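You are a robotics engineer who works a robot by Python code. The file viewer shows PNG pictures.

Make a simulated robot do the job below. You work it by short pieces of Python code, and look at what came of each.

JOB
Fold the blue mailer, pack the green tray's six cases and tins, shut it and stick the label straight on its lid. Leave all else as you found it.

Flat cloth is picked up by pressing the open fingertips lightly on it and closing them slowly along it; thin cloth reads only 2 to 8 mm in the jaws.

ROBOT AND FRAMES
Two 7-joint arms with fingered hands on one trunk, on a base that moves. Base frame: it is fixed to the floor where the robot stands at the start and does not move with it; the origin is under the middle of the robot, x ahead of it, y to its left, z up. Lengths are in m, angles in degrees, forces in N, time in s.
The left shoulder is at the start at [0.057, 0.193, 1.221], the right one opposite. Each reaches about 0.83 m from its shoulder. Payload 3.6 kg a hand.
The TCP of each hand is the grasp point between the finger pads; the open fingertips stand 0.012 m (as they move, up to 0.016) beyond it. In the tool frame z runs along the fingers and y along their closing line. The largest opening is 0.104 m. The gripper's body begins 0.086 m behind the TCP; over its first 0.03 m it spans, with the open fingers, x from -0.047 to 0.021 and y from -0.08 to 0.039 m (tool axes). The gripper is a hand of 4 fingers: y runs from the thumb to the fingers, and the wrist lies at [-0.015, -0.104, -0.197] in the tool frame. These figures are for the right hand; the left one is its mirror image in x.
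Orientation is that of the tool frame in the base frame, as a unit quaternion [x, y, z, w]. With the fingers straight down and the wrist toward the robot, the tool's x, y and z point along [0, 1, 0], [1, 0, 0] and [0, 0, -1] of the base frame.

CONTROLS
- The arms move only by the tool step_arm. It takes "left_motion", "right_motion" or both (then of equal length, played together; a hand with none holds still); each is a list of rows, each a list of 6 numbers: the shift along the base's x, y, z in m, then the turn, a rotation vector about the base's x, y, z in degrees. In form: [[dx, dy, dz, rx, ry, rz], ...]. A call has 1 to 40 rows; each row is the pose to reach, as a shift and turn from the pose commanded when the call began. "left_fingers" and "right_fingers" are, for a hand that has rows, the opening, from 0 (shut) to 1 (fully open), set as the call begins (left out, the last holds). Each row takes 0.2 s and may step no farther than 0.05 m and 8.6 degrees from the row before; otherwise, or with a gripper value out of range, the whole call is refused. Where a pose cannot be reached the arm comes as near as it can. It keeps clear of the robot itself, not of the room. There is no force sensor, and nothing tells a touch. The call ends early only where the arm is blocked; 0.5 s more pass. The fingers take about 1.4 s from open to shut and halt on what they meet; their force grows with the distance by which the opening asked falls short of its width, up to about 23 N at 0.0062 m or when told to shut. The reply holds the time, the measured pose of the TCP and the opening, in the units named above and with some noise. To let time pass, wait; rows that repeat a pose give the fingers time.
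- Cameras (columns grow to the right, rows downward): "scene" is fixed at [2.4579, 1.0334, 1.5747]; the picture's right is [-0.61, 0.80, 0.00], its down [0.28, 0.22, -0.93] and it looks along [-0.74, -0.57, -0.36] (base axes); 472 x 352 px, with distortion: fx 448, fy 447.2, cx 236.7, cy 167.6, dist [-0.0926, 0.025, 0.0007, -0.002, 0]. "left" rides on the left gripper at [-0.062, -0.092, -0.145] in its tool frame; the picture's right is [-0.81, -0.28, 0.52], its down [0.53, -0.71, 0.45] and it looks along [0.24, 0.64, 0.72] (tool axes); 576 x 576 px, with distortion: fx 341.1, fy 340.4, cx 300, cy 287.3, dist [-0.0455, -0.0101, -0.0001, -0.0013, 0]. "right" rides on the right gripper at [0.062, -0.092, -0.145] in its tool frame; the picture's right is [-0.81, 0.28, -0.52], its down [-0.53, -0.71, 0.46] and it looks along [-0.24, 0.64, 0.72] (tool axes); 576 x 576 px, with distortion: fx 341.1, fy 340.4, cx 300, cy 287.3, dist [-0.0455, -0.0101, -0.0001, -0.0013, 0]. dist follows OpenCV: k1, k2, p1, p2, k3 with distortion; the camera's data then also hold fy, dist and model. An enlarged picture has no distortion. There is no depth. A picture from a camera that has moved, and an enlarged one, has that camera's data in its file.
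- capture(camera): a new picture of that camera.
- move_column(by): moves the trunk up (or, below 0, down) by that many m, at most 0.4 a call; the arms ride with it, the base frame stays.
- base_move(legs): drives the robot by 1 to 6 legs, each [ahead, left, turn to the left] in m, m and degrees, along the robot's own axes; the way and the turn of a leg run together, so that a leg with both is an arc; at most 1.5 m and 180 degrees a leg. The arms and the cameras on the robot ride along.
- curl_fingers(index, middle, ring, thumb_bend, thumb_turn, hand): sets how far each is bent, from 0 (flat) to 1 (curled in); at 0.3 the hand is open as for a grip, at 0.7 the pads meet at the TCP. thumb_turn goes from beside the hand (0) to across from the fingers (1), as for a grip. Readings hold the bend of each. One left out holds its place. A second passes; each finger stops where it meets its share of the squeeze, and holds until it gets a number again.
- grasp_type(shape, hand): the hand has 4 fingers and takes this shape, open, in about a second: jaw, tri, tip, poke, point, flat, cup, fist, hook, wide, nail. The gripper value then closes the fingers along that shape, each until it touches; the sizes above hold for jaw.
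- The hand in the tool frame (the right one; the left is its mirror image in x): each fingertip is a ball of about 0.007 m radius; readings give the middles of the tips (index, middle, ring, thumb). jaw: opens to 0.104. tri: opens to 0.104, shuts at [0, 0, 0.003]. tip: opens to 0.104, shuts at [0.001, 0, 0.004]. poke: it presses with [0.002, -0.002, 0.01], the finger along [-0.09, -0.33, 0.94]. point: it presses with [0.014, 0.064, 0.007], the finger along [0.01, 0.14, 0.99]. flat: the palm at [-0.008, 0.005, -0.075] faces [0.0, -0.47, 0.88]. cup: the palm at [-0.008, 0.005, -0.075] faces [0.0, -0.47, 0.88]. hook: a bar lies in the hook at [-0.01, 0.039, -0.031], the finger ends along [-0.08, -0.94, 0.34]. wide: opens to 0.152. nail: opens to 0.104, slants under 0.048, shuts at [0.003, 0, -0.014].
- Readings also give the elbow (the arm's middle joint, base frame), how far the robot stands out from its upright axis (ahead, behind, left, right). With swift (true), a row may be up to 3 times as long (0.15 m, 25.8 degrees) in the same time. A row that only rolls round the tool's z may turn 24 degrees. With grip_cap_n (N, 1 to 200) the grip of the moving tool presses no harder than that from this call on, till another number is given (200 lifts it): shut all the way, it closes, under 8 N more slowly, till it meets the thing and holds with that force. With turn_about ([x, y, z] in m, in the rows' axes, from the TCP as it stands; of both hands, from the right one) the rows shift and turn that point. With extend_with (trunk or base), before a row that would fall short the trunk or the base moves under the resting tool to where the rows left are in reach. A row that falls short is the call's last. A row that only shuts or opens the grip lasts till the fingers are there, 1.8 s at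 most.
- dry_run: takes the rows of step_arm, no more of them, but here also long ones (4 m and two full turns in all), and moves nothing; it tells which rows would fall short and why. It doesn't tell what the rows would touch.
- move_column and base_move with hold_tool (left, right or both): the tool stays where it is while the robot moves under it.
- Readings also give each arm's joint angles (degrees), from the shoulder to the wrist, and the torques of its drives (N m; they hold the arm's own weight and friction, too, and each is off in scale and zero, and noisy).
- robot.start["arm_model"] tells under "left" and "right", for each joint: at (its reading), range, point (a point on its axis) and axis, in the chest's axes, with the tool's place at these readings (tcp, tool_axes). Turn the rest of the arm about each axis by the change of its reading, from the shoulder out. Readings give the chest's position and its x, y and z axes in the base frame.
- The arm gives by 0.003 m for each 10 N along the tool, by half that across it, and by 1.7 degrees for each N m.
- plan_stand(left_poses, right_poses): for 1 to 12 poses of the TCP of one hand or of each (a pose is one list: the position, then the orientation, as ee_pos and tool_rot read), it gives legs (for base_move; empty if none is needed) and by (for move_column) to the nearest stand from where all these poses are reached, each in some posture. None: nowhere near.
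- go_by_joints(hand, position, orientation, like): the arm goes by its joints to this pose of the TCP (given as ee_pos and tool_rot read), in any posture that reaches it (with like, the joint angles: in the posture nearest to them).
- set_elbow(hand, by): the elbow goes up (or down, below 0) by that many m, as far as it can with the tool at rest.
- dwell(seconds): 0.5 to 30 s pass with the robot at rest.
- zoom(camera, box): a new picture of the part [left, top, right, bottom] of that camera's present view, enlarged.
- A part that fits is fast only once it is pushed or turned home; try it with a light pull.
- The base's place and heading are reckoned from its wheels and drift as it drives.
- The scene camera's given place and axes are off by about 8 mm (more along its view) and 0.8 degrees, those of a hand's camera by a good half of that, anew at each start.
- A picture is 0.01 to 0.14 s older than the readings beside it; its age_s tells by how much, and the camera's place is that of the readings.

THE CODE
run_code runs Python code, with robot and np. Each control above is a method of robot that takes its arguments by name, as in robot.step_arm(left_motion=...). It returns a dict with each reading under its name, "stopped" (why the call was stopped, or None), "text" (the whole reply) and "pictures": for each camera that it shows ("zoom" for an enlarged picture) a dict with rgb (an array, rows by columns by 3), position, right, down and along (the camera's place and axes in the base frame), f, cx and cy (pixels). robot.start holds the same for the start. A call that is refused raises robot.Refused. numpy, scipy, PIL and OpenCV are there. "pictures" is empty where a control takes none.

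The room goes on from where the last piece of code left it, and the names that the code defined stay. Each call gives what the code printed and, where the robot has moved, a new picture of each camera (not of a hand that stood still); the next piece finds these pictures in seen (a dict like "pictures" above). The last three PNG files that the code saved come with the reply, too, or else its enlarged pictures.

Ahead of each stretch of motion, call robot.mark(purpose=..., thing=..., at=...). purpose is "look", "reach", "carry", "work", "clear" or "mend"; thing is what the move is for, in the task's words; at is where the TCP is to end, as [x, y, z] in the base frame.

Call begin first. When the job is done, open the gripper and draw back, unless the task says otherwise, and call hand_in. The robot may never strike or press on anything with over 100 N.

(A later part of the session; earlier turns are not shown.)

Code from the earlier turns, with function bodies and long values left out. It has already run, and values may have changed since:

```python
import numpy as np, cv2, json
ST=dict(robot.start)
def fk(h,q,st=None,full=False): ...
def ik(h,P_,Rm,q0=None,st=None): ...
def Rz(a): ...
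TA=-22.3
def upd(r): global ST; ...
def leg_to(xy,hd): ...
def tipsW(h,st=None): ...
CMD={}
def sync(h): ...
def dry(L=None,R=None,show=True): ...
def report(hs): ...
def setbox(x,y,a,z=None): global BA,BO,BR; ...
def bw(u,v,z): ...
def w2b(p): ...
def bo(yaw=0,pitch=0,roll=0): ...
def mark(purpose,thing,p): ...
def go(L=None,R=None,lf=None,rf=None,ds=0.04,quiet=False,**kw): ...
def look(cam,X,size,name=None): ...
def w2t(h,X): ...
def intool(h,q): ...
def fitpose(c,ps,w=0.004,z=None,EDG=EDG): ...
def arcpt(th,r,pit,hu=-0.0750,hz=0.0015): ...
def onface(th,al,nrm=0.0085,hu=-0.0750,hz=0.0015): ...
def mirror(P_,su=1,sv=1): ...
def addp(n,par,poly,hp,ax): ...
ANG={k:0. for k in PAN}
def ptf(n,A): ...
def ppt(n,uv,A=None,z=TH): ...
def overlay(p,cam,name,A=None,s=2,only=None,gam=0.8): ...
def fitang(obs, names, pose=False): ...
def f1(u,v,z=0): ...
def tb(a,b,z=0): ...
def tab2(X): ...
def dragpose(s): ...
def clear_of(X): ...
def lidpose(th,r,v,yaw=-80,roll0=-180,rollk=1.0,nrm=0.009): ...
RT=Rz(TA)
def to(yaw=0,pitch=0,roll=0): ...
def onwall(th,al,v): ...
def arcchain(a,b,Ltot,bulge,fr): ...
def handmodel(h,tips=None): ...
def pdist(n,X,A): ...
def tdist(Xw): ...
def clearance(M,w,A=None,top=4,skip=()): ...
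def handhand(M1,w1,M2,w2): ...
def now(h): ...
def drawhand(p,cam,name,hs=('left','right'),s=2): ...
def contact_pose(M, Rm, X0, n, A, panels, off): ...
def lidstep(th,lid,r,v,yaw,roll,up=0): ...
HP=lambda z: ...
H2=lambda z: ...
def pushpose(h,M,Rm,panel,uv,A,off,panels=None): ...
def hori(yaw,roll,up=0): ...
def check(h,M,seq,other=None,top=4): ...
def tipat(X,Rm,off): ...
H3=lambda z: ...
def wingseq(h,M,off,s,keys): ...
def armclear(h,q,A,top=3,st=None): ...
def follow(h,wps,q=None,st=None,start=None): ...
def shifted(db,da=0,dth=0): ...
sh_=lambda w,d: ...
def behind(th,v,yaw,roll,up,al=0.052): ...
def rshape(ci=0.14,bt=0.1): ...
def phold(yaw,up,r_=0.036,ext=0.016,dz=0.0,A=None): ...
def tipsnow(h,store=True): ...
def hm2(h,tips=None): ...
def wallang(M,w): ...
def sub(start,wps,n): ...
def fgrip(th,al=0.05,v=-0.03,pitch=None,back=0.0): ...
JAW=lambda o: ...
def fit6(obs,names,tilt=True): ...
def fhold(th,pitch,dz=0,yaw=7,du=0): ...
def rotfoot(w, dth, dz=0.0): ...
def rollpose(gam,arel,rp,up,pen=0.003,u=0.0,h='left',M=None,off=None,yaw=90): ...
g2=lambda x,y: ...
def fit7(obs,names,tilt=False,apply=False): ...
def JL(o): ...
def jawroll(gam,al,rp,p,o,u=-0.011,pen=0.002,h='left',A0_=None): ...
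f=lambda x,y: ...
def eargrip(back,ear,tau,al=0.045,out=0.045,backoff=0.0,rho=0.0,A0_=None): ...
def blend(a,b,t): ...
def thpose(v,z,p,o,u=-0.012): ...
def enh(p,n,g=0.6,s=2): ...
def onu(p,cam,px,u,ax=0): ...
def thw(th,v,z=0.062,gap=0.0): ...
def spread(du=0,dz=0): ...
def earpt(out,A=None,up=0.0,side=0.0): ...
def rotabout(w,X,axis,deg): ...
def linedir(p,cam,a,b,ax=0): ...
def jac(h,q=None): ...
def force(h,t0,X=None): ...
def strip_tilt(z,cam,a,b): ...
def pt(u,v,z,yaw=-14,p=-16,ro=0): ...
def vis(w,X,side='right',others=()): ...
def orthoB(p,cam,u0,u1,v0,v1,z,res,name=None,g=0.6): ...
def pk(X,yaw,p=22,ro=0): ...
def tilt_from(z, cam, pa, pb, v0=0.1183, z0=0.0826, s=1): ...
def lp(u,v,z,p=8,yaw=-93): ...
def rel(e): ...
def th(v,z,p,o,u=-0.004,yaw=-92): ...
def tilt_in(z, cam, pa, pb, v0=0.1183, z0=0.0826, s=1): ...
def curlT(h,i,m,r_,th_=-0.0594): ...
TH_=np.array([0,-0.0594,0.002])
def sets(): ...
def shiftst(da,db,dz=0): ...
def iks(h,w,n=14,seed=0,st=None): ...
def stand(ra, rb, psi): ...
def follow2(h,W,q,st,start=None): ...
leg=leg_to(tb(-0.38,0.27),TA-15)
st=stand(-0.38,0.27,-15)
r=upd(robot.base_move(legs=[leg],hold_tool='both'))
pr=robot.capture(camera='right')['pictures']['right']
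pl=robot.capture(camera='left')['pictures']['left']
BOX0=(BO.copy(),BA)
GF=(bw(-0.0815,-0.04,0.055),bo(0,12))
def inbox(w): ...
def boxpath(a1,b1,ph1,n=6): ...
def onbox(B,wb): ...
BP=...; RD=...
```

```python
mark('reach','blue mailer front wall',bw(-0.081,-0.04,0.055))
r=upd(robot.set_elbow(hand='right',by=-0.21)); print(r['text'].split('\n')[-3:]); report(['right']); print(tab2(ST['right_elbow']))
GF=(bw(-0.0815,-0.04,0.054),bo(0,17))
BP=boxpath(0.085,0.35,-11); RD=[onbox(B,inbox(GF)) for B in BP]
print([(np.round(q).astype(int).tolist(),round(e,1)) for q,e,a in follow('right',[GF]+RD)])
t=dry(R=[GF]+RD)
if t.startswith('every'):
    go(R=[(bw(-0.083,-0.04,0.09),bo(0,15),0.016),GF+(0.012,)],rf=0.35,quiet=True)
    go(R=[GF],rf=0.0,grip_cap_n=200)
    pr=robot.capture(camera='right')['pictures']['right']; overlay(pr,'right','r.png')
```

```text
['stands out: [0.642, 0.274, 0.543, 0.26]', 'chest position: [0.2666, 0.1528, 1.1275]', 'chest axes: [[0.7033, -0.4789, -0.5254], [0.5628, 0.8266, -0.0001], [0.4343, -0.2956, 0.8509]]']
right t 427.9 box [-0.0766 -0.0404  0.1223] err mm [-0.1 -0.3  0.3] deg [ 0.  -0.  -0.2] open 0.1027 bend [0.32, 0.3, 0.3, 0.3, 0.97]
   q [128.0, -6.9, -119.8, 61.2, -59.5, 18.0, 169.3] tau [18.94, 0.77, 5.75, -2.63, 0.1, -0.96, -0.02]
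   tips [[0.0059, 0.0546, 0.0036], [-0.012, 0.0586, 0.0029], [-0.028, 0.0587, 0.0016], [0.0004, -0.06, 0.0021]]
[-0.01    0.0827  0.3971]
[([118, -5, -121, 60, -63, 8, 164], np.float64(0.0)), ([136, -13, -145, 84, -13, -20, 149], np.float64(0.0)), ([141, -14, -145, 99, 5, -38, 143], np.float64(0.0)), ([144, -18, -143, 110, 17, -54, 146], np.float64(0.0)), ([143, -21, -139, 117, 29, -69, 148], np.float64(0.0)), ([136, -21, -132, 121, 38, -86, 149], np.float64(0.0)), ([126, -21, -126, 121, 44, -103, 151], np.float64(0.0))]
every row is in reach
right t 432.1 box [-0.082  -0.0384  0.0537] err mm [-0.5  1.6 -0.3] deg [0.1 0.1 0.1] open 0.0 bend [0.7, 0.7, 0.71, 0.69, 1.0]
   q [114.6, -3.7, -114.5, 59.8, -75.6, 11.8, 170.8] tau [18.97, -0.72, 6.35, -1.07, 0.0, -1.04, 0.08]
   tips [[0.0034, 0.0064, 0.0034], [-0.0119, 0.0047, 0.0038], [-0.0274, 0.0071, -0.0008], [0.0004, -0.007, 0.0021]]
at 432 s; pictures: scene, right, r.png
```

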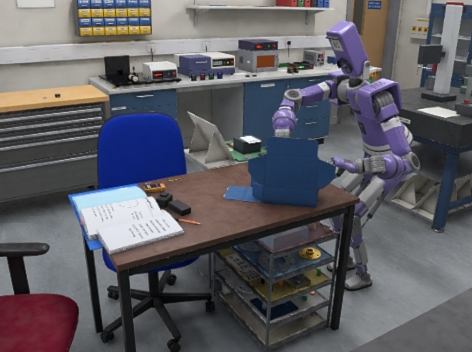

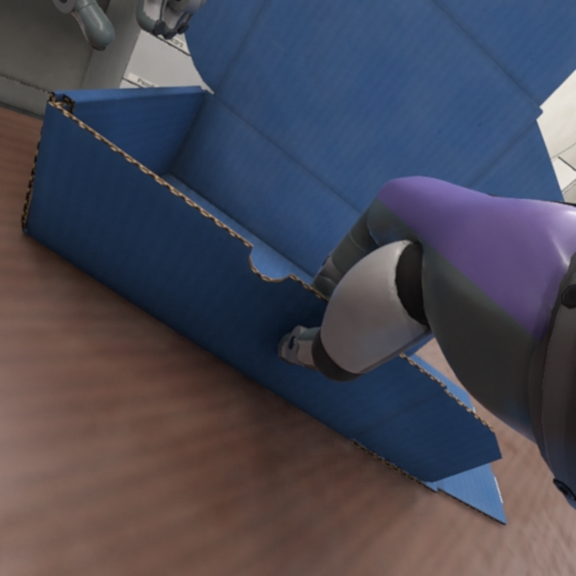

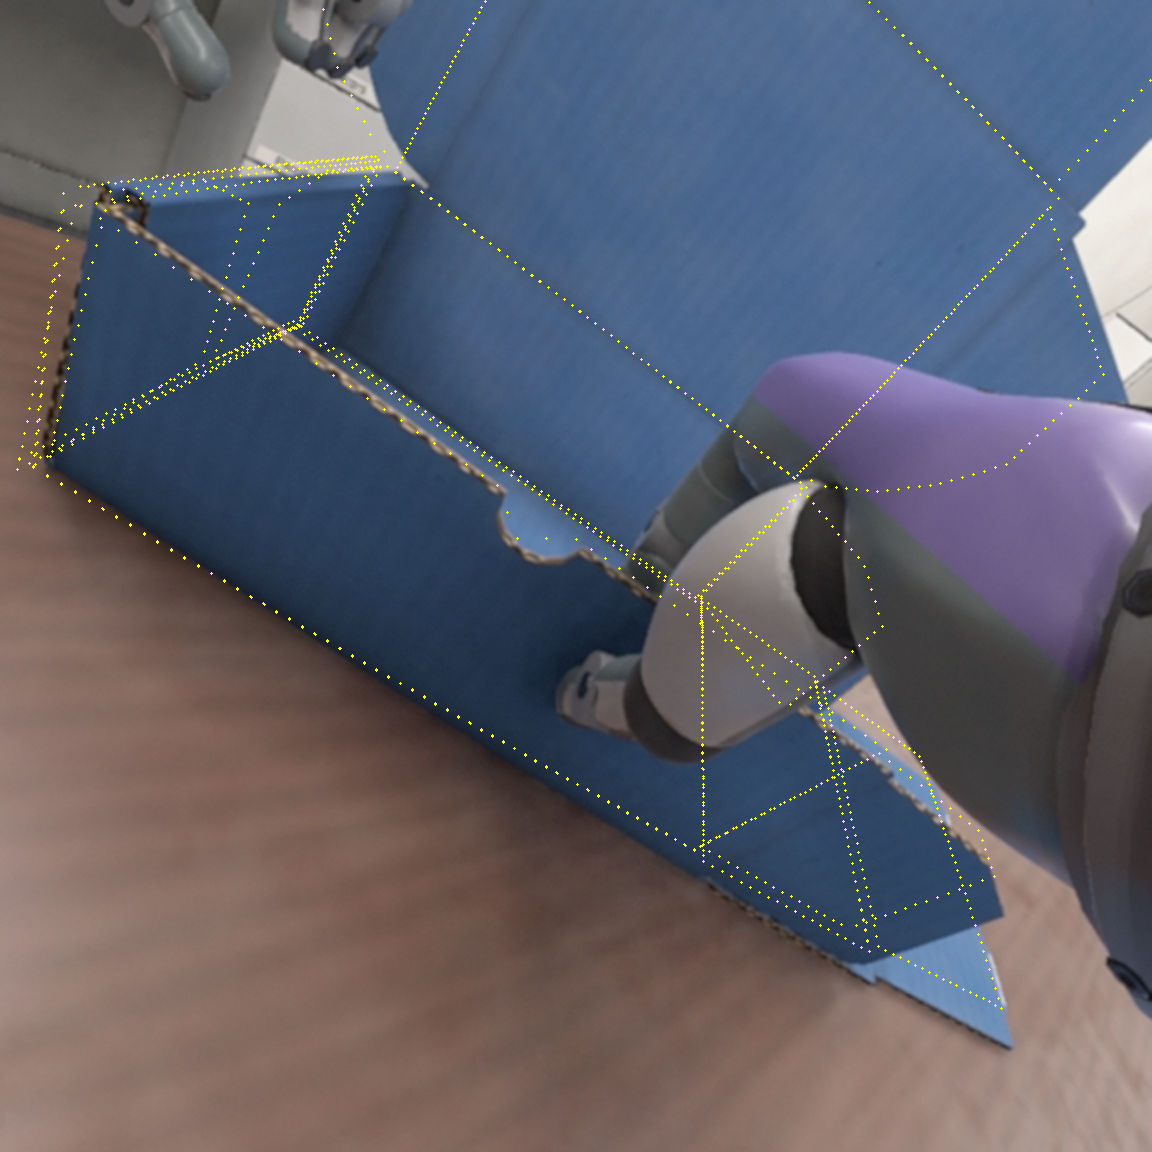

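```python
obs=[(pr,'right','front',(-0.1577,0.1153),f(100,200)),(pr,'right','owL',(-0.078,0.1183,0),f(47,462)),(pr,'right','iwR',(-0.0712,-0.2857),f(1012,1046)),(pr,'right','efR',(-0.14,-0.1878),f(1003,916)),(pr,'right','front',(-0.1577,0.011),f(503,492)),(pr,'right','front',(-0.1577,-0.011),f(583,552)),(pr,'right','back',(0.157,-0.1153),f(1085,223)),(pr,'right','lid',(0.157,0.1075),f(428,187))]
fit7(obs,['front','back'],apply=True)
GB=inbox(CMD['right']); print(np.round(GB[0],4))
BOX0=(BO.copy(),BA)
BP=boxpath(0.085,0.35,-11); RD=[onbox(B,GB) for B in BP]
L0=inbox(CMD['left']); L1=inbox(tipat(bw(-0.005,0.075,0.125),bo(-86,26),TH_))
LD=[]
for t,B in zip(np.linspace(0,1,7)[1:],BP):
    p=L0[0]+(L1[0]-L0[0])*t+np.array([-0.012,0,0.025])*np.sin(np.pi*min(1,t*1.0))**0.5
    LD.append(onbox(B,(p,blend(L0[1],L1[1],t))))
ML=hm2('left',JL(1)); MR=hm2('right')
for B,l,r_,(q,e,a) in zip(BP,LD,RD,follow('left',LD)):
    setbox(*B[0][:2],B[1]); print(np.round(q).astype(int).tolist(),round(e,1),clearance(ML,l,ANG,2),handhand(ML,l,MR,r_),armclear('left',q,ANG,2)[0])
setbox(*BOX0[0][:2],BOX0[1])
t=dry(L=LD,R=RD)
```

```text
{'front': 82.0, 'back': 85.9} pose [ 2.7 -7.6 -3.4] res [-2, 0, 0, -3, 1, 0, 4, -2, 1, 1, 0, -1, -129, 141, 1, 2]
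table [0.2785 0.4787 0.    ] 50.2
[-0.0821 -0.0373  0.054 ]
[14, 36, 37, 110, -76, 61, 123] 0.0 [(41.4, 'owL', 'thumbT'), (42.4, 'stL', 'thumbT')] (105, 'indexT', 'palm') [(131, 'dfL', 9), (195, 'lid', 9)]
[18, 42, 32, 109, -73, 67, 123] 0.0 [(32.1, 'owL', 'thumbT'), (32.2, 'stL', 'thumbT')] (91, 'indexT', 'palm') [(116, 'dfL', 9), (174, 'lid', 9)]
[23, 46, 26, 108, -70, 71, 123] 0.0 [(30.8, 'stL', 'thumbT'), (31.8, 'owL', 'thumbT')] (80, 'indexT', 'palm') [(105, 'dfL', 9), (155, 'lid', 9)]
[30, 49, 18, 109, -69, 75, 123] 0.0 [(35.8, 'stL', 'thumbT'), (37.3, 'iwL', 'thumbT')] (73, 'indexT', 'palm') [(95, 'dfL', 9), (136, 'lid', 9)]
[38, 50, 8, 110, -69, 79, 124] 0.0 [(42.9, 'stL', 'thumbT'), (43.7, 'iwL', 'thumbT')] (69, 'indexT', 'palm') [(87, 'dfL', 9), (114, 'tuck', 9)]
[46, 47, -3, 111, -72, 83, 124] 0.0 [(45.7, 'stL', 'thumbT'), (45.8, 'iwL', 'thumbT')] (66, 'indexT', 'middle1') [(72, 'dfL', 9), (88, 'tuck', 9)]
every row is in reach
at 432 s; pictures: scene
```

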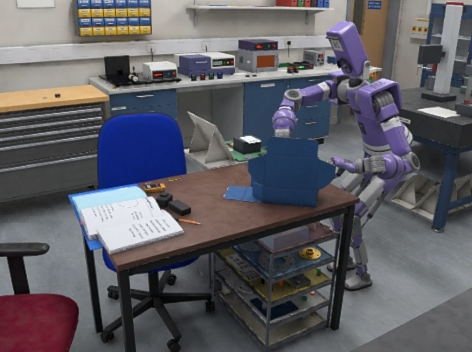

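```python
mark('carry','blue mailer',RD[-1][0])
r=go(L=sub(CMD['left'],LD,3),R=sub(CMD['right'],RD,3),lf=0.8)
setbox(*BP[-1][0][:2],BP[-1][1])
pr=robot.capture(camera='right')['pictures']['right']; pl=robot.capture(camera='left')['pictures']['left']
overlay(pr,'right','r.png'); overlay(pl,'left','l.png'); print(tab2(ST['right_elbow']))
```

```text
left t 436.4 box [-0.2035  0.0747  0.1529] err mm [-0.  -3.7  0.1] deg [-0.  -0.1  0.1] open 0.083 bend [0.38, 0.38, 0.38, 0.38, 0.99]
   q [46.6, 47.4, -4.4, 110.2, -71.8, 81.6, 123.2] tau [7.01, 7.73, 5.42, 2.81, 0.78, -0.53, -0.04]
   tips [[-0.0056, 0.0479, 0.0037], [0.0105, 0.0483, 0.0039], [0.0279, 0.0489, 0.0011], [-0.0009, -0.0483, 0.0032]]
right t 436.4 box [-0.2936  0.1207  0.0536] err mm [ 1.3  0.4 -0.4] deg [-0.   0.   0.1] open 0.0 bend [0.7, 0.71, 0.71, 0.69, 1.0]
   q [103.9, -6.8, -116.0, 122.0, 19.5, -115.0, 124.5] tau [11.55, -2.32, 5.72, 1.75, -0.81, -0.49, 0.04]
   tips [[0.0046, 0.0061, 0.0034], [-0.0099, 0.0053, 0.0043], [-0.0276, 0.0058, -0.0027], [0.001, -0.0062, 0.0016]]
[-0.0239  0.0874  0.2741]
at 436 s; pictures: scene, right, left, r.png, l.png
```

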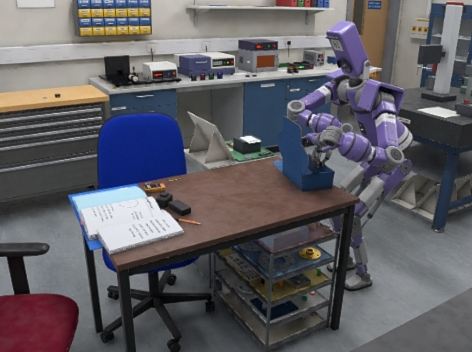

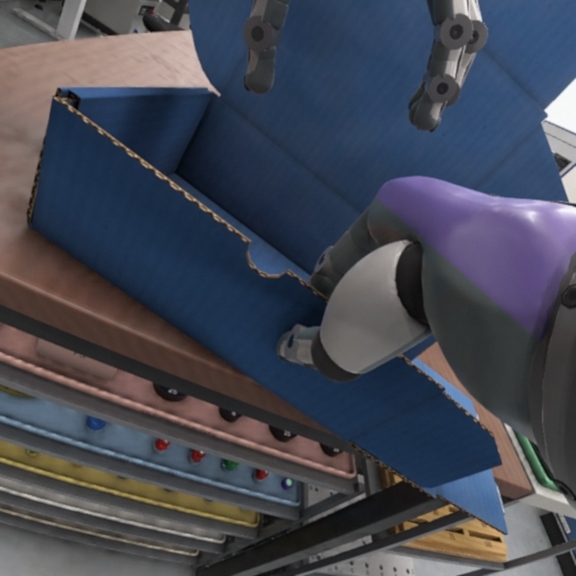

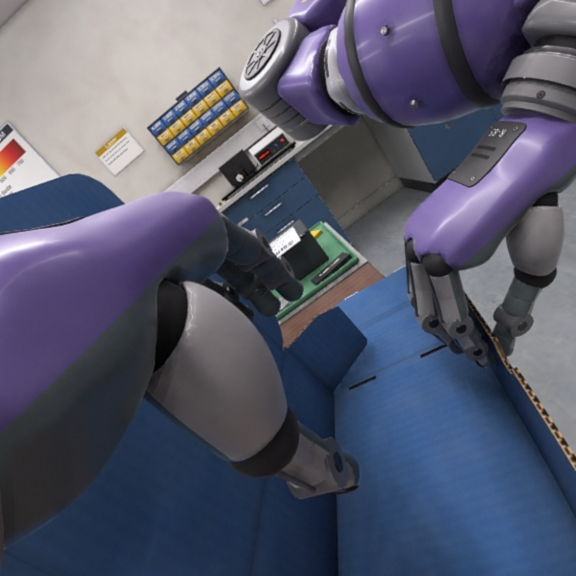

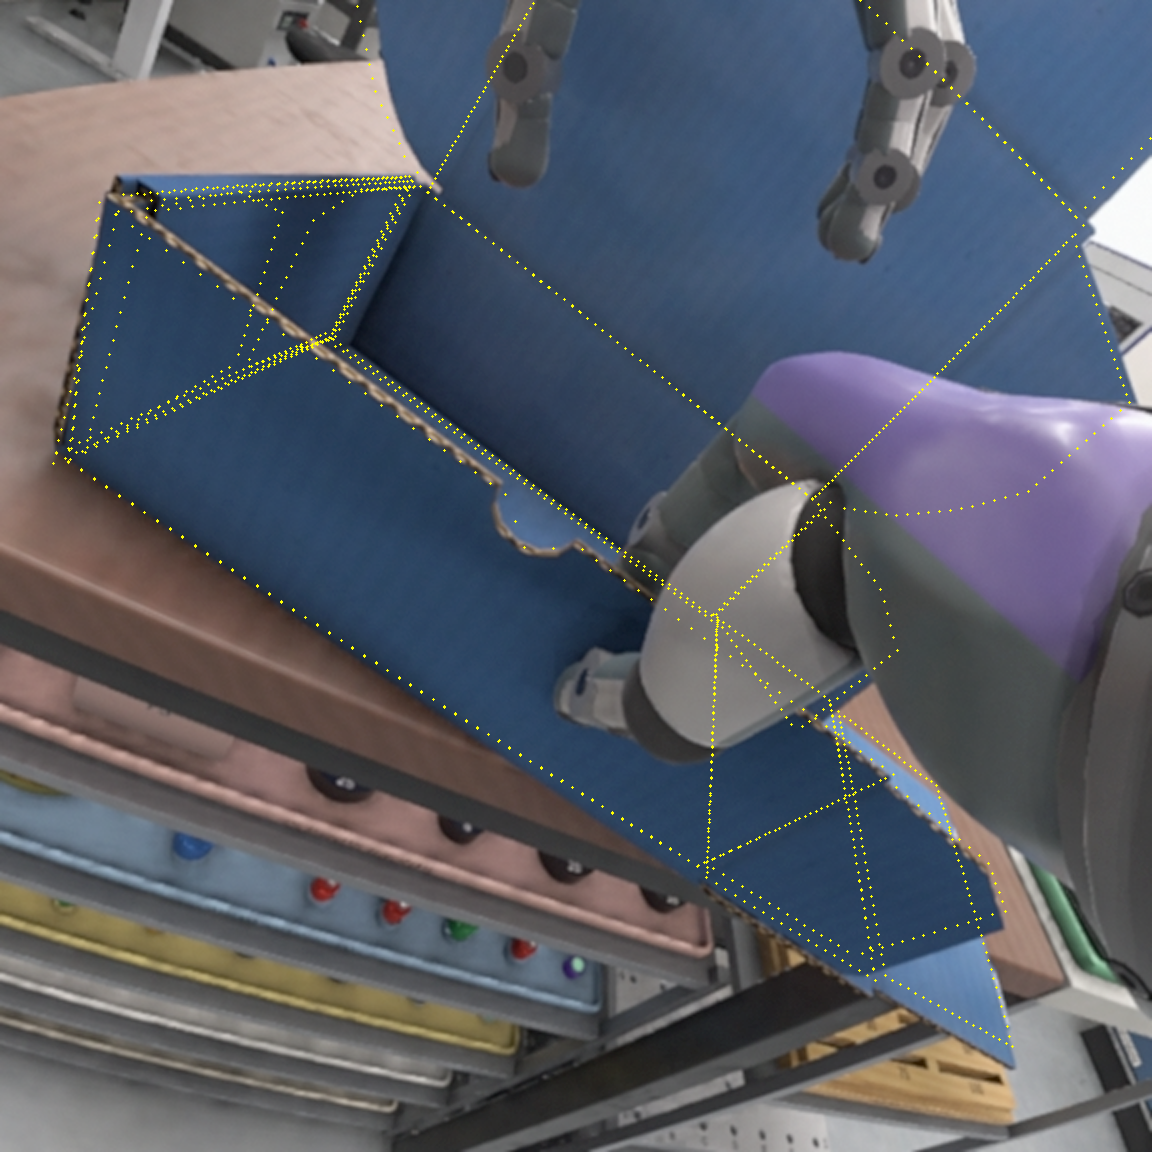

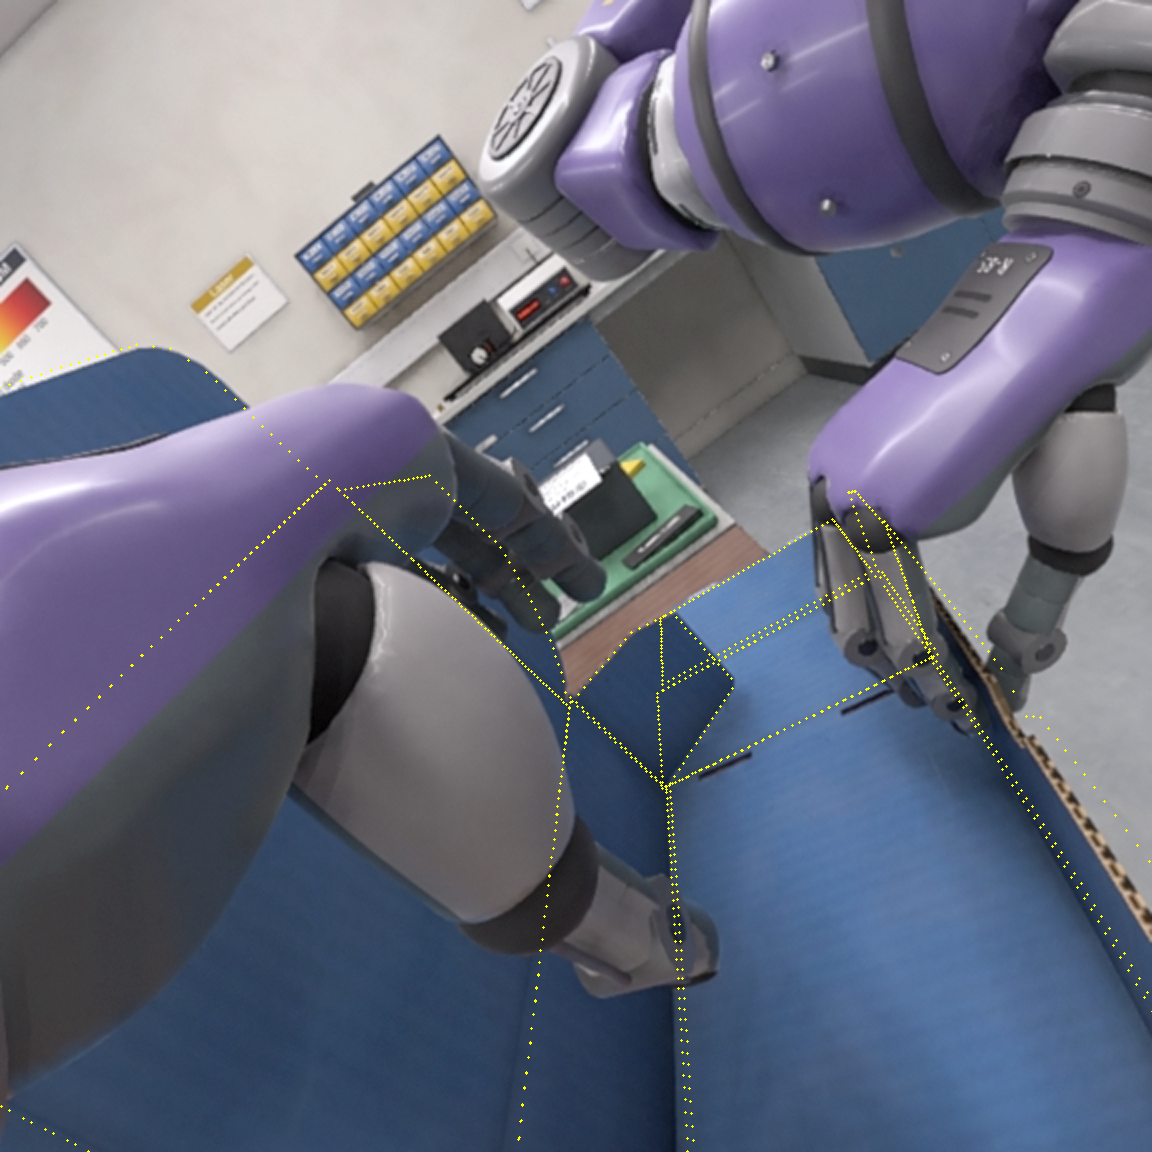

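```python
obs=[(pr,'right','front',(-0.1577,0.1153),f(108,195)),(pr,'right','owL',(-0.078,0.1183,0),f(55,452)),(pr,'right','iwR',(-0.0712,-0.2857),f(1014,1064)),(pr,'right','efR',(-0.14,-0.1878),f(1002,928)),(pr,'right','front',(-0.1577,0.011),f(499,483)),(pr,'right','front',(-0.1577,-0.011),f(578,545)),(pr,'right','back',(0.157,-0.1153),f(1096,230)),
(pl,'left','ebR',(0.079,-0.1878),f(736,679)),(pl,'left','ebR',(0.14,-0.1878),f(675,613)),(pl,'left','base',(0.0757,-0.1153,0.0027),f(668,786)),(pl,'left','back',(0.157,-0.1153),f(568,699))]
fit7(obs,['front','back','ebR'],apply=True)
print(ANG)
def lhold(vt,ut=-0.009,yaw=-90,p=22,z=0.0097): return tipat(bw(ut,vt,z),bo(yaw,p),TH_)
TL1=curlT('left',0,0.5,0.5); ML=hm2('left',TL1); MR=hm2('right')
def tipsB(w,T): return np.round(w2b(w[0]+T@w[1].T),3).tolist()
for nm,w,eb in[('above',lhold(-0.09,0.002,-80,22,0.07),46),('behind',lhold(-0.10,0.002,-80,22,0.014),46),('mid',lhold(-0.06,-0.005,-86,22,0.014),70),('hold',lhold(-0.028),98)]:
    A=dict(ANG,ebR=eb); q,e,a=follow('left',[w])[0]
    print(nm,tipsB(w,TL1),clearance(ML,w,A,3),handhand(ML,w,MR,CMD['right']),np.round(q),armclear('left',q,A,2)[0])
```

```text
{'front': 82.4, 'back': 84.1, 'ebR': 48.7} pose [ 2.  -0.7 -1.7] res [0, 0, 0, -3, -1, 0, 2, -3, 0, 2, -1, 0, -134, 141, 2, 0, -1, -2, 1, 0, 0, -2]
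table [0.0868 0.349  0.    ] -12.7
{'base': 0.0, 'front': np.float64(82.35636034593867), 'back': np.float64(84.05427432744182), 'lid': 0, 'tuck': 0.0, 'efL': 90, 'ebL': 90, 'owL': 90.5, 'stL': 86, 'iwL': 94, 'dfL': 2, 'efR': 0.0, 'ebR': np.float64(48.679966654534496), 'owR': 0.0, 'stR': 0.0, 'iwR': 0.0, 'dfR': 0.0}
above [[0.021, -0.234, 0.153], [0.028, -0.173, 0.103], [0.044, -0.169, 0.106], [0.002, -0.09, 0.07]] [(24.6, 'ebR', 'ringT'), (33.5, 'dfR', 'ring5'), (40.5, 'lid', 'palm')] (33, 'cam', 'palm') [  53.   29.  -27.  115. -103.   70.  141.] [(46, 'front', 4), (49, 'efL', 4)]
behind [[0.021, -0.244, 0.097], [0.028, -0.183, 0.047], [0.044, -0.179, 0.05], [0.002, -0.1, 0.014]] [(4.0, 'base', 'thumbT'), (7.0, 'table', 'thumbT'), (9.5, 'ebR', 'middleT')] (-15, 'cam', 'palm') [  48.   27.  -29.  109. -106.   66.  133.] [(17, 'front', 5), (25, 'stL', 5)]
mid [[-0.001, -0.205, 0.097], [0.012, -0.145, 0.047], [0.029, -0.143, 0.05], [-0.005, -0.06, 0.014]] [(-3.0, 'ebR', 'middleT'), (4.0, 'base', 'thumbT'), (7.0, 'table', 'thumbT')] (19, 'thumb1', 'ring4') [ 47.  31. -25. 108. -96.  71. 124.] [(21, 'front', 5), (24, 'efL', 5)]
hold [[-0.015, -0.173, 0.093], [0.002, -0.114, 0.042], [0.019, -0.113, 0.046], [-0.009, -0.028, 0.01]] [(-2.2, 'ebR', 'ringT'), (-0.3, 'base', 'thumbT'), (2.7, 'table', 'thumbT')] (15, 'palm', 'ring3') [ 46.  34. -23. 106. -90.  75. 117.] [(24, 'stL', 6), (25, 'owL', 6)]
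at 436 s; pictures: none, as the robot has not moved
```

```python
TH_=np.array([-0.0009,-0.0483,0.0032])
TL1=curlT('left',0,0,0.28,-0.0483); ML=hm2('left',TL1); MR=hm2('right')
HK=[('over',lhold(-0.02,0.002,-88,25,0.095),48.7),('above',lhold(-0.078,0.004,-88,24,0.055),48.7),('behind',lhold(-0.08,0.005,-88,23,0.016),48.7),('mid',lhold(-0.06,0.001,-89,23,0.015),62),('mid2',lhold(-0.04,-0.007,-90,23,0.014),78),('hold',lhold(-0.034,-0.010,-90,23),82)]
for nm,w,eb in HK:
    A=dict(ANG,ebR=eb); q,e,a=follow('left',[w])[0]
    print(nm,tipsB(w,TL1),clearance(ML,w,A,4,skip=('base',)),handhand(ML,w,MR,CMD['right']),np.round(q),armclear('left',q,A,3)[0])
t=dry(L=[w for _,w,_ in HK])
```

```text
over [[0.001, -0.15, 0.182], [0.018, -0.15, 0.182], [0.034, -0.117, 0.147], [0.003, -0.019, 0.096]] [(32.7, 'tuck', 'wrist'), (33.0, 'lid', 'wrist'), (33.9, 'dfL', 'wrist'), (47.2, 'dfR', 'ring7')] (47, 'thumb6', 'index3') [ 52.  38. -17. 111. -83.  78. 126.] [(38, 'lid', 9), (38, 'tuck', 9), (39, 'dfL', 9)]
above [[0.004, -0.21, 0.14], [0.02, -0.209, 0.14], [0.036, -0.176, 0.105], [0.005, -0.077, 0.056]] [(25.7, 'lid', 'wrist'), (28.1, 'ebR', 'ringT'), (29.4, 'tuck', 'wrist'), (38.5, 'dfR', 'palm')] (31, 'thumb2', 'ring3') [ 52.  31. -25. 109. -92.  74. 127.] [(31, 'lid', 9), (34, 'tuck', 9), (37, 'front', 4)]
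behind [[0.005, -0.213, 0.098], [0.022, -0.213, 0.098], [0.037, -0.179, 0.064], [0.006, -0.079, 0.017]] [(8.7, 'ebR', 'ring7'), (10.1, 'table', 'thumbT'), (20.8, 'lid', 'wrist'), (33.3, 'dfR', 'palm')] (28, 'cam', 'palm') [ 50.  29. -26. 105. -95.  72. 122.] [(17, 'front', 5), (17, 'stL', 5), (18, 'iwL', 5)]
mid [[-0.002, -0.193, 0.097], [0.015, -0.193, 0.097], [0.032, -0.159, 0.063], [0.002, -0.06, 0.016]] [(4.7, 'ebR', 'ring7'), (9.1, 'table', 'thumbT'), (22.5, 'lid', 'wrist'), (31.2, 'dfL', 'wrist')] (27, 'thumb0', 'ring3') [ 48.  31. -24. 105. -92.  74. 119.] [(19, 'front', 5), (19, 'owL', 5), (20, 'stL', 5)]
mid2 [[-0.012, -0.173, 0.096], [0.005, -0.173, 0.096], [0.022, -0.14, 0.062], [-0.006, -0.04, 0.015]] [(1.2, 'ebR', 'ring7'), (8.1, 'table', 'thumbT'), (28.1, 'lid', 'wrist'), (30.0, 'dfL', 'wrist')] (18, 'palm', 'ring3') [ 47.  34. -22. 105. -89.  75. 116.] [(23, 'stL', 6), (24, 'owL', 6), (25, 'front', 5)]
hold [[-0.015, -0.167, 0.092], [0.002, -0.167, 0.092], [0.019, -0.134, 0.058], [-0.009, -0.034, 0.011]] [(-1.8, 'ebR', 'ring6'), (3.8, 'table', 'thumbT'), (30.6, 'lid', 'wrist'), (31.4, 'dfL', 'wrist')] (14, 'palm', 'ring3') [ 45.  34. -22. 105. -89.  75. 115.] [(21, 'stL', 6), (22, 'owL', 6), (23, 'front', 6)]
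every row is in reach
at 436 s; pictures: scene
```

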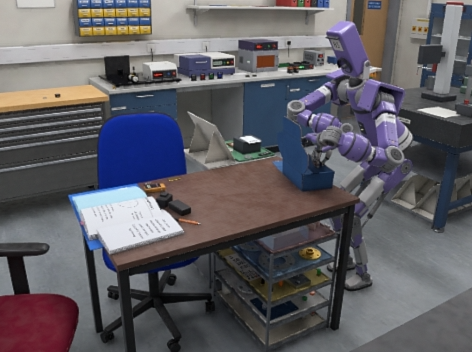

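```python
HK=[lhold(-0.02,0.002,-88,23,0.095),lhold(-0.076,0.004,-88,21,0.055),lhold(-0.080,0.005,-88,20,0.016),lhold(-0.06,0.001,-89,20,0.015),lhold(-0.04,-0.007,-90,20,0.014)]
mark('reach','blue mailer right back ear',HK[2][0])
upd(robot.curl_fingers(index=0.0,middle=0.0,ring=0.31,hand='left')); print(ST['left_fingertips'],ST['left_bend'])
ML=hm2('left'); TL1=np.array(ST['left_fingertips'])
for w,eb in zip(HK,[48.7,48.7,48.7,62,78]): print(tipsB(w,TL1),clearance(ML,w,dict(ANG,ebR=eb),3,skip=('base',)),handhand(ML,w,MR,CMD['right']))
go(L=[HK[0]+(0.03,),HK[1]+(0.022,)])
pl=robot.capture(camera='left')['pictures']['left']; overlay(pl,'left','l.png'); print(np.round(w2b(tipsW('left')),3).tolist())
```

```text
[[-0.0112, 0.0852, -0.0132], [0.0103, 0.0919, -0.0102], [0.0282, 0.0589, 0.0008], [0.0001, -0.0499, 0.0037]] [0.11, 0.1, 0.31, 0.33, 0.99]
[[-0.004, -0.137, 0.162], [0.018, -0.143, 0.162], [0.034, -0.117, 0.139], [0.003, -0.019, 0.094]] [(32.3, 'tuck', 'wrist'), (33.8, 'lid', 'wrist'), (35.0, 'dfL', 'wrist')] (46, 'thumb6', 'index3')
[[-0.002, -0.195, 0.118], [0.02, -0.202, 0.118], [0.037, -0.174, 0.096], [0.005, -0.075, 0.054]] [(19.3, 'ebR', 'ringT'), (26.1, 'lid', 'wrist'), (28.1, 'tuck', 'wrist')] (31, 'thumb2', 'ring3')
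[[-0.001, -0.2, 0.077], [0.021, -0.207, 0.077], [0.038, -0.179, 0.055], [0.006, -0.079, 0.015]] [(8.0, 'table', 'thumbT'), (8.5, 'ebR', 'ring6'), (21.2, 'lid', 'wrist')] (23, 'cam', 'palm')
[[-0.007, -0.18, 0.076], [0.014, -0.187, 0.076], [0.032, -0.159, 0.054], [0.002, -0.059, 0.014]] [(4.0, 'ebR', 'ring6'), (7.0, 'table', 'thumbT'), (23.0, 'lid', 'wrist')] (26, 'thumb0', 'ring3')
[[-0.017, -0.16, 0.075], [0.004, -0.167, 0.075], [0.022, -0.14, 0.053], [-0.006, -0.039, 0.013]] [(0.3, 'ebR', 'ring6'), (6.0, 'table', 'thumbT'), (28.7, 'lid', 'wrist')] (19, 'palm', 'ring3')
left t 439.8 box [ 0.0095 -0.1203  0.0744] err mm [ 3.  -0.4 -0.9] deg [-0.3  0.1 -0.1] open 0.1375 bend [0.0, 0.0, 0.31, 0.32, 1.0]
   q [54.2, 31.4, -27.4, 108.6, -94.1, 73.9, 128.9] tau [8.93, 2.68, 4.3, 4.72, 0.59, -0.67, 0.02]
   tips [[-0.0123, 0.0984, -0.0276], [0.011, 0.1062, -0.0207], [0.0282, 0.0589, 0.0008], [0.0001, -0.0499, 0.0037]]
[[0.0, -0.202, 0.136], [0.024, -0.211, 0.132], [0.04, -0.175, 0.095], [0.008, -0.075, 0.053]]
at 440 s; pictures: scene, left, l.png
```

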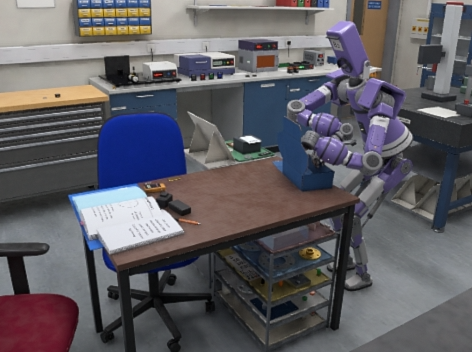

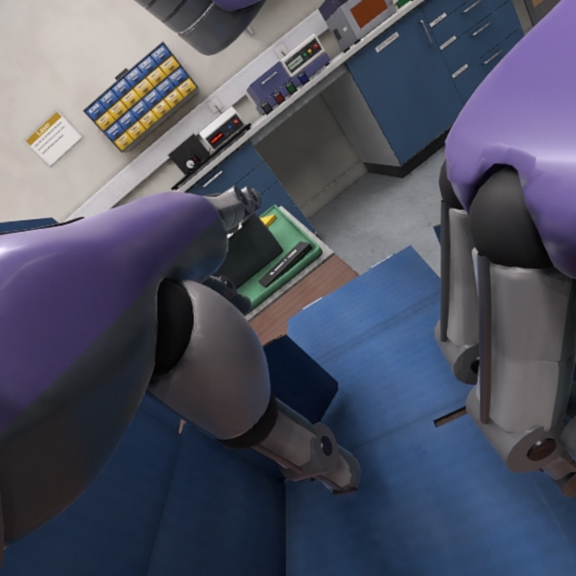

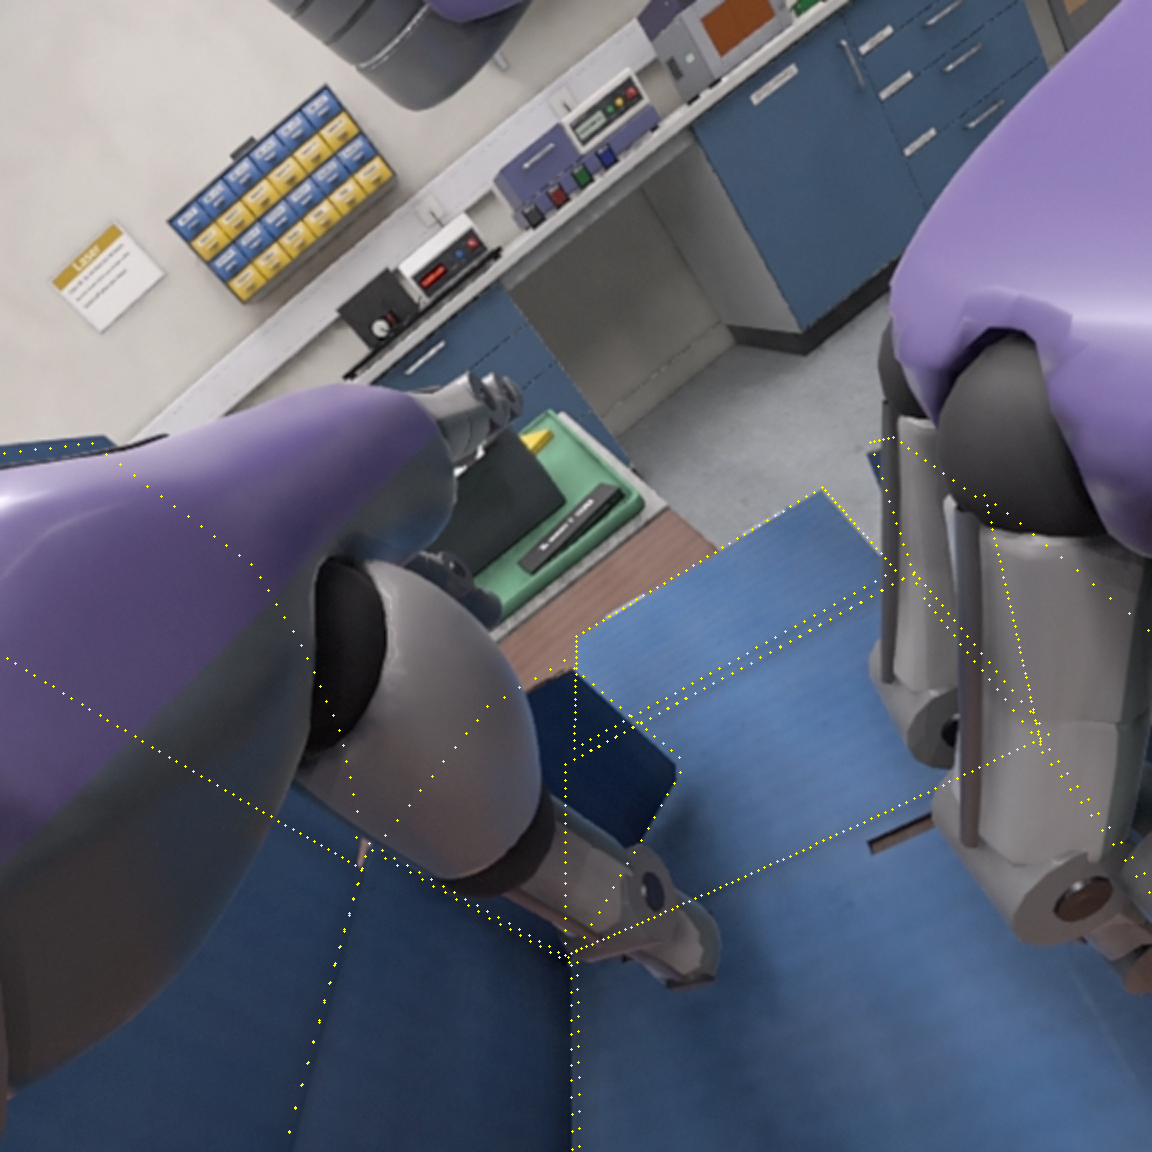

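```python
CMD['left']=(CMD['left'][0]+RT@np.array([0.0028,-0.0015,0]),CMD['left'][1])
TH_=np.array(ST['left_fingertips'][3]); TL1=np.array(ST['left_fingertips'])
HK=[lhold(-0.079,0.005,-88,20,0.017),lhold(-0.06,0.001,-89,20,0.016),lhold(-0.04,-0.007,-90,20,0.015),lhold(-0.034,-0.009,-90,20,0.013)]
go(L=[HK[0]+(0.012,)],quiet=True)
mark('work','blue mailer right back ear',HK[-1][0])
go(L=[w+(0.008,) for w in HK[1:]]); tauL=np.array(ST['left_joint torques'])
print(np.round(w2b(tipsW('left')),4).tolist())
w=lhold(-0.034,-0.009,-90,20,0.005); go(L=[w+(0.004,)]); print(np.round(w2b(tipsW('left')),4).tolist(),force('left',tauL,tipsW('left')[3]))
pl=robot.capture(camera='left')['pictures']['left']; overlay(pl,'left','l.png',dict(ANG,ebR=82))
pr=robot.capture(camera='right')['pictures']['right']; overlay(pr,'right','r.png',dict(ANG,ebR=82))
```

```text
left t 443.0 box [-0.0099 -0.0784  0.0328] err mm [-0.8  1.2 -0.7] deg [-0.4 -0.1 -0.1] open 0.1371 bend [0.0, 0.0, 0.32, 0.15, 1.0]
   q [47.6, 36.6, -25.2, 106.7, -89.7, 73.4, 118.2] tau [8.23, 4.39, 4.36, 3.93, 0.5, -0.22, 0.01]
   tips [[-0.0123, 0.0984, -0.0276], [0.011, 0.1062, -0.0207], [0.0278, 0.056, 0.0021], [0.0001, -0.0499, 0.0037]]
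[[-0.0224, -0.161, 0.093], [0.0009, -0.1708, 0.0892], [0.0178, -0.1317, 0.0504], [-0.0097, -0.033, 0.0119]]
left t 444.0 box [-0.0095 -0.0788  0.0305] err mm [-0.4  0.8  5. ] deg [ 0.  -0.2 -0.2] open 0.1364 bend [0.0, 0.0, 0.32, 0.17, 1.0]
   q [47.6, 36.4, -25.6, 106.3, -90.2, 73.2, 117.9] tau [6.09, 6.39, 2.81, 1.86, -0.65, -0.08, -0.01]
   tips [[-0.0123, 0.0984, -0.0276], [0.011, 0.1062, -0.0207], [0.0303, 0.0571, 0.0023], [0.0006, -0.0482, 0.0021]]
[[-0.0224, -0.1618, 0.09], [0.0009, -0.1716, 0.0863], [0.0205, -0.1334, 0.048], [-0.0087, -0.0342, 0.0121]] [ 0.2  2.5 -7.3]
at 445 s; pictures: scene, left, l.png, r.png
```

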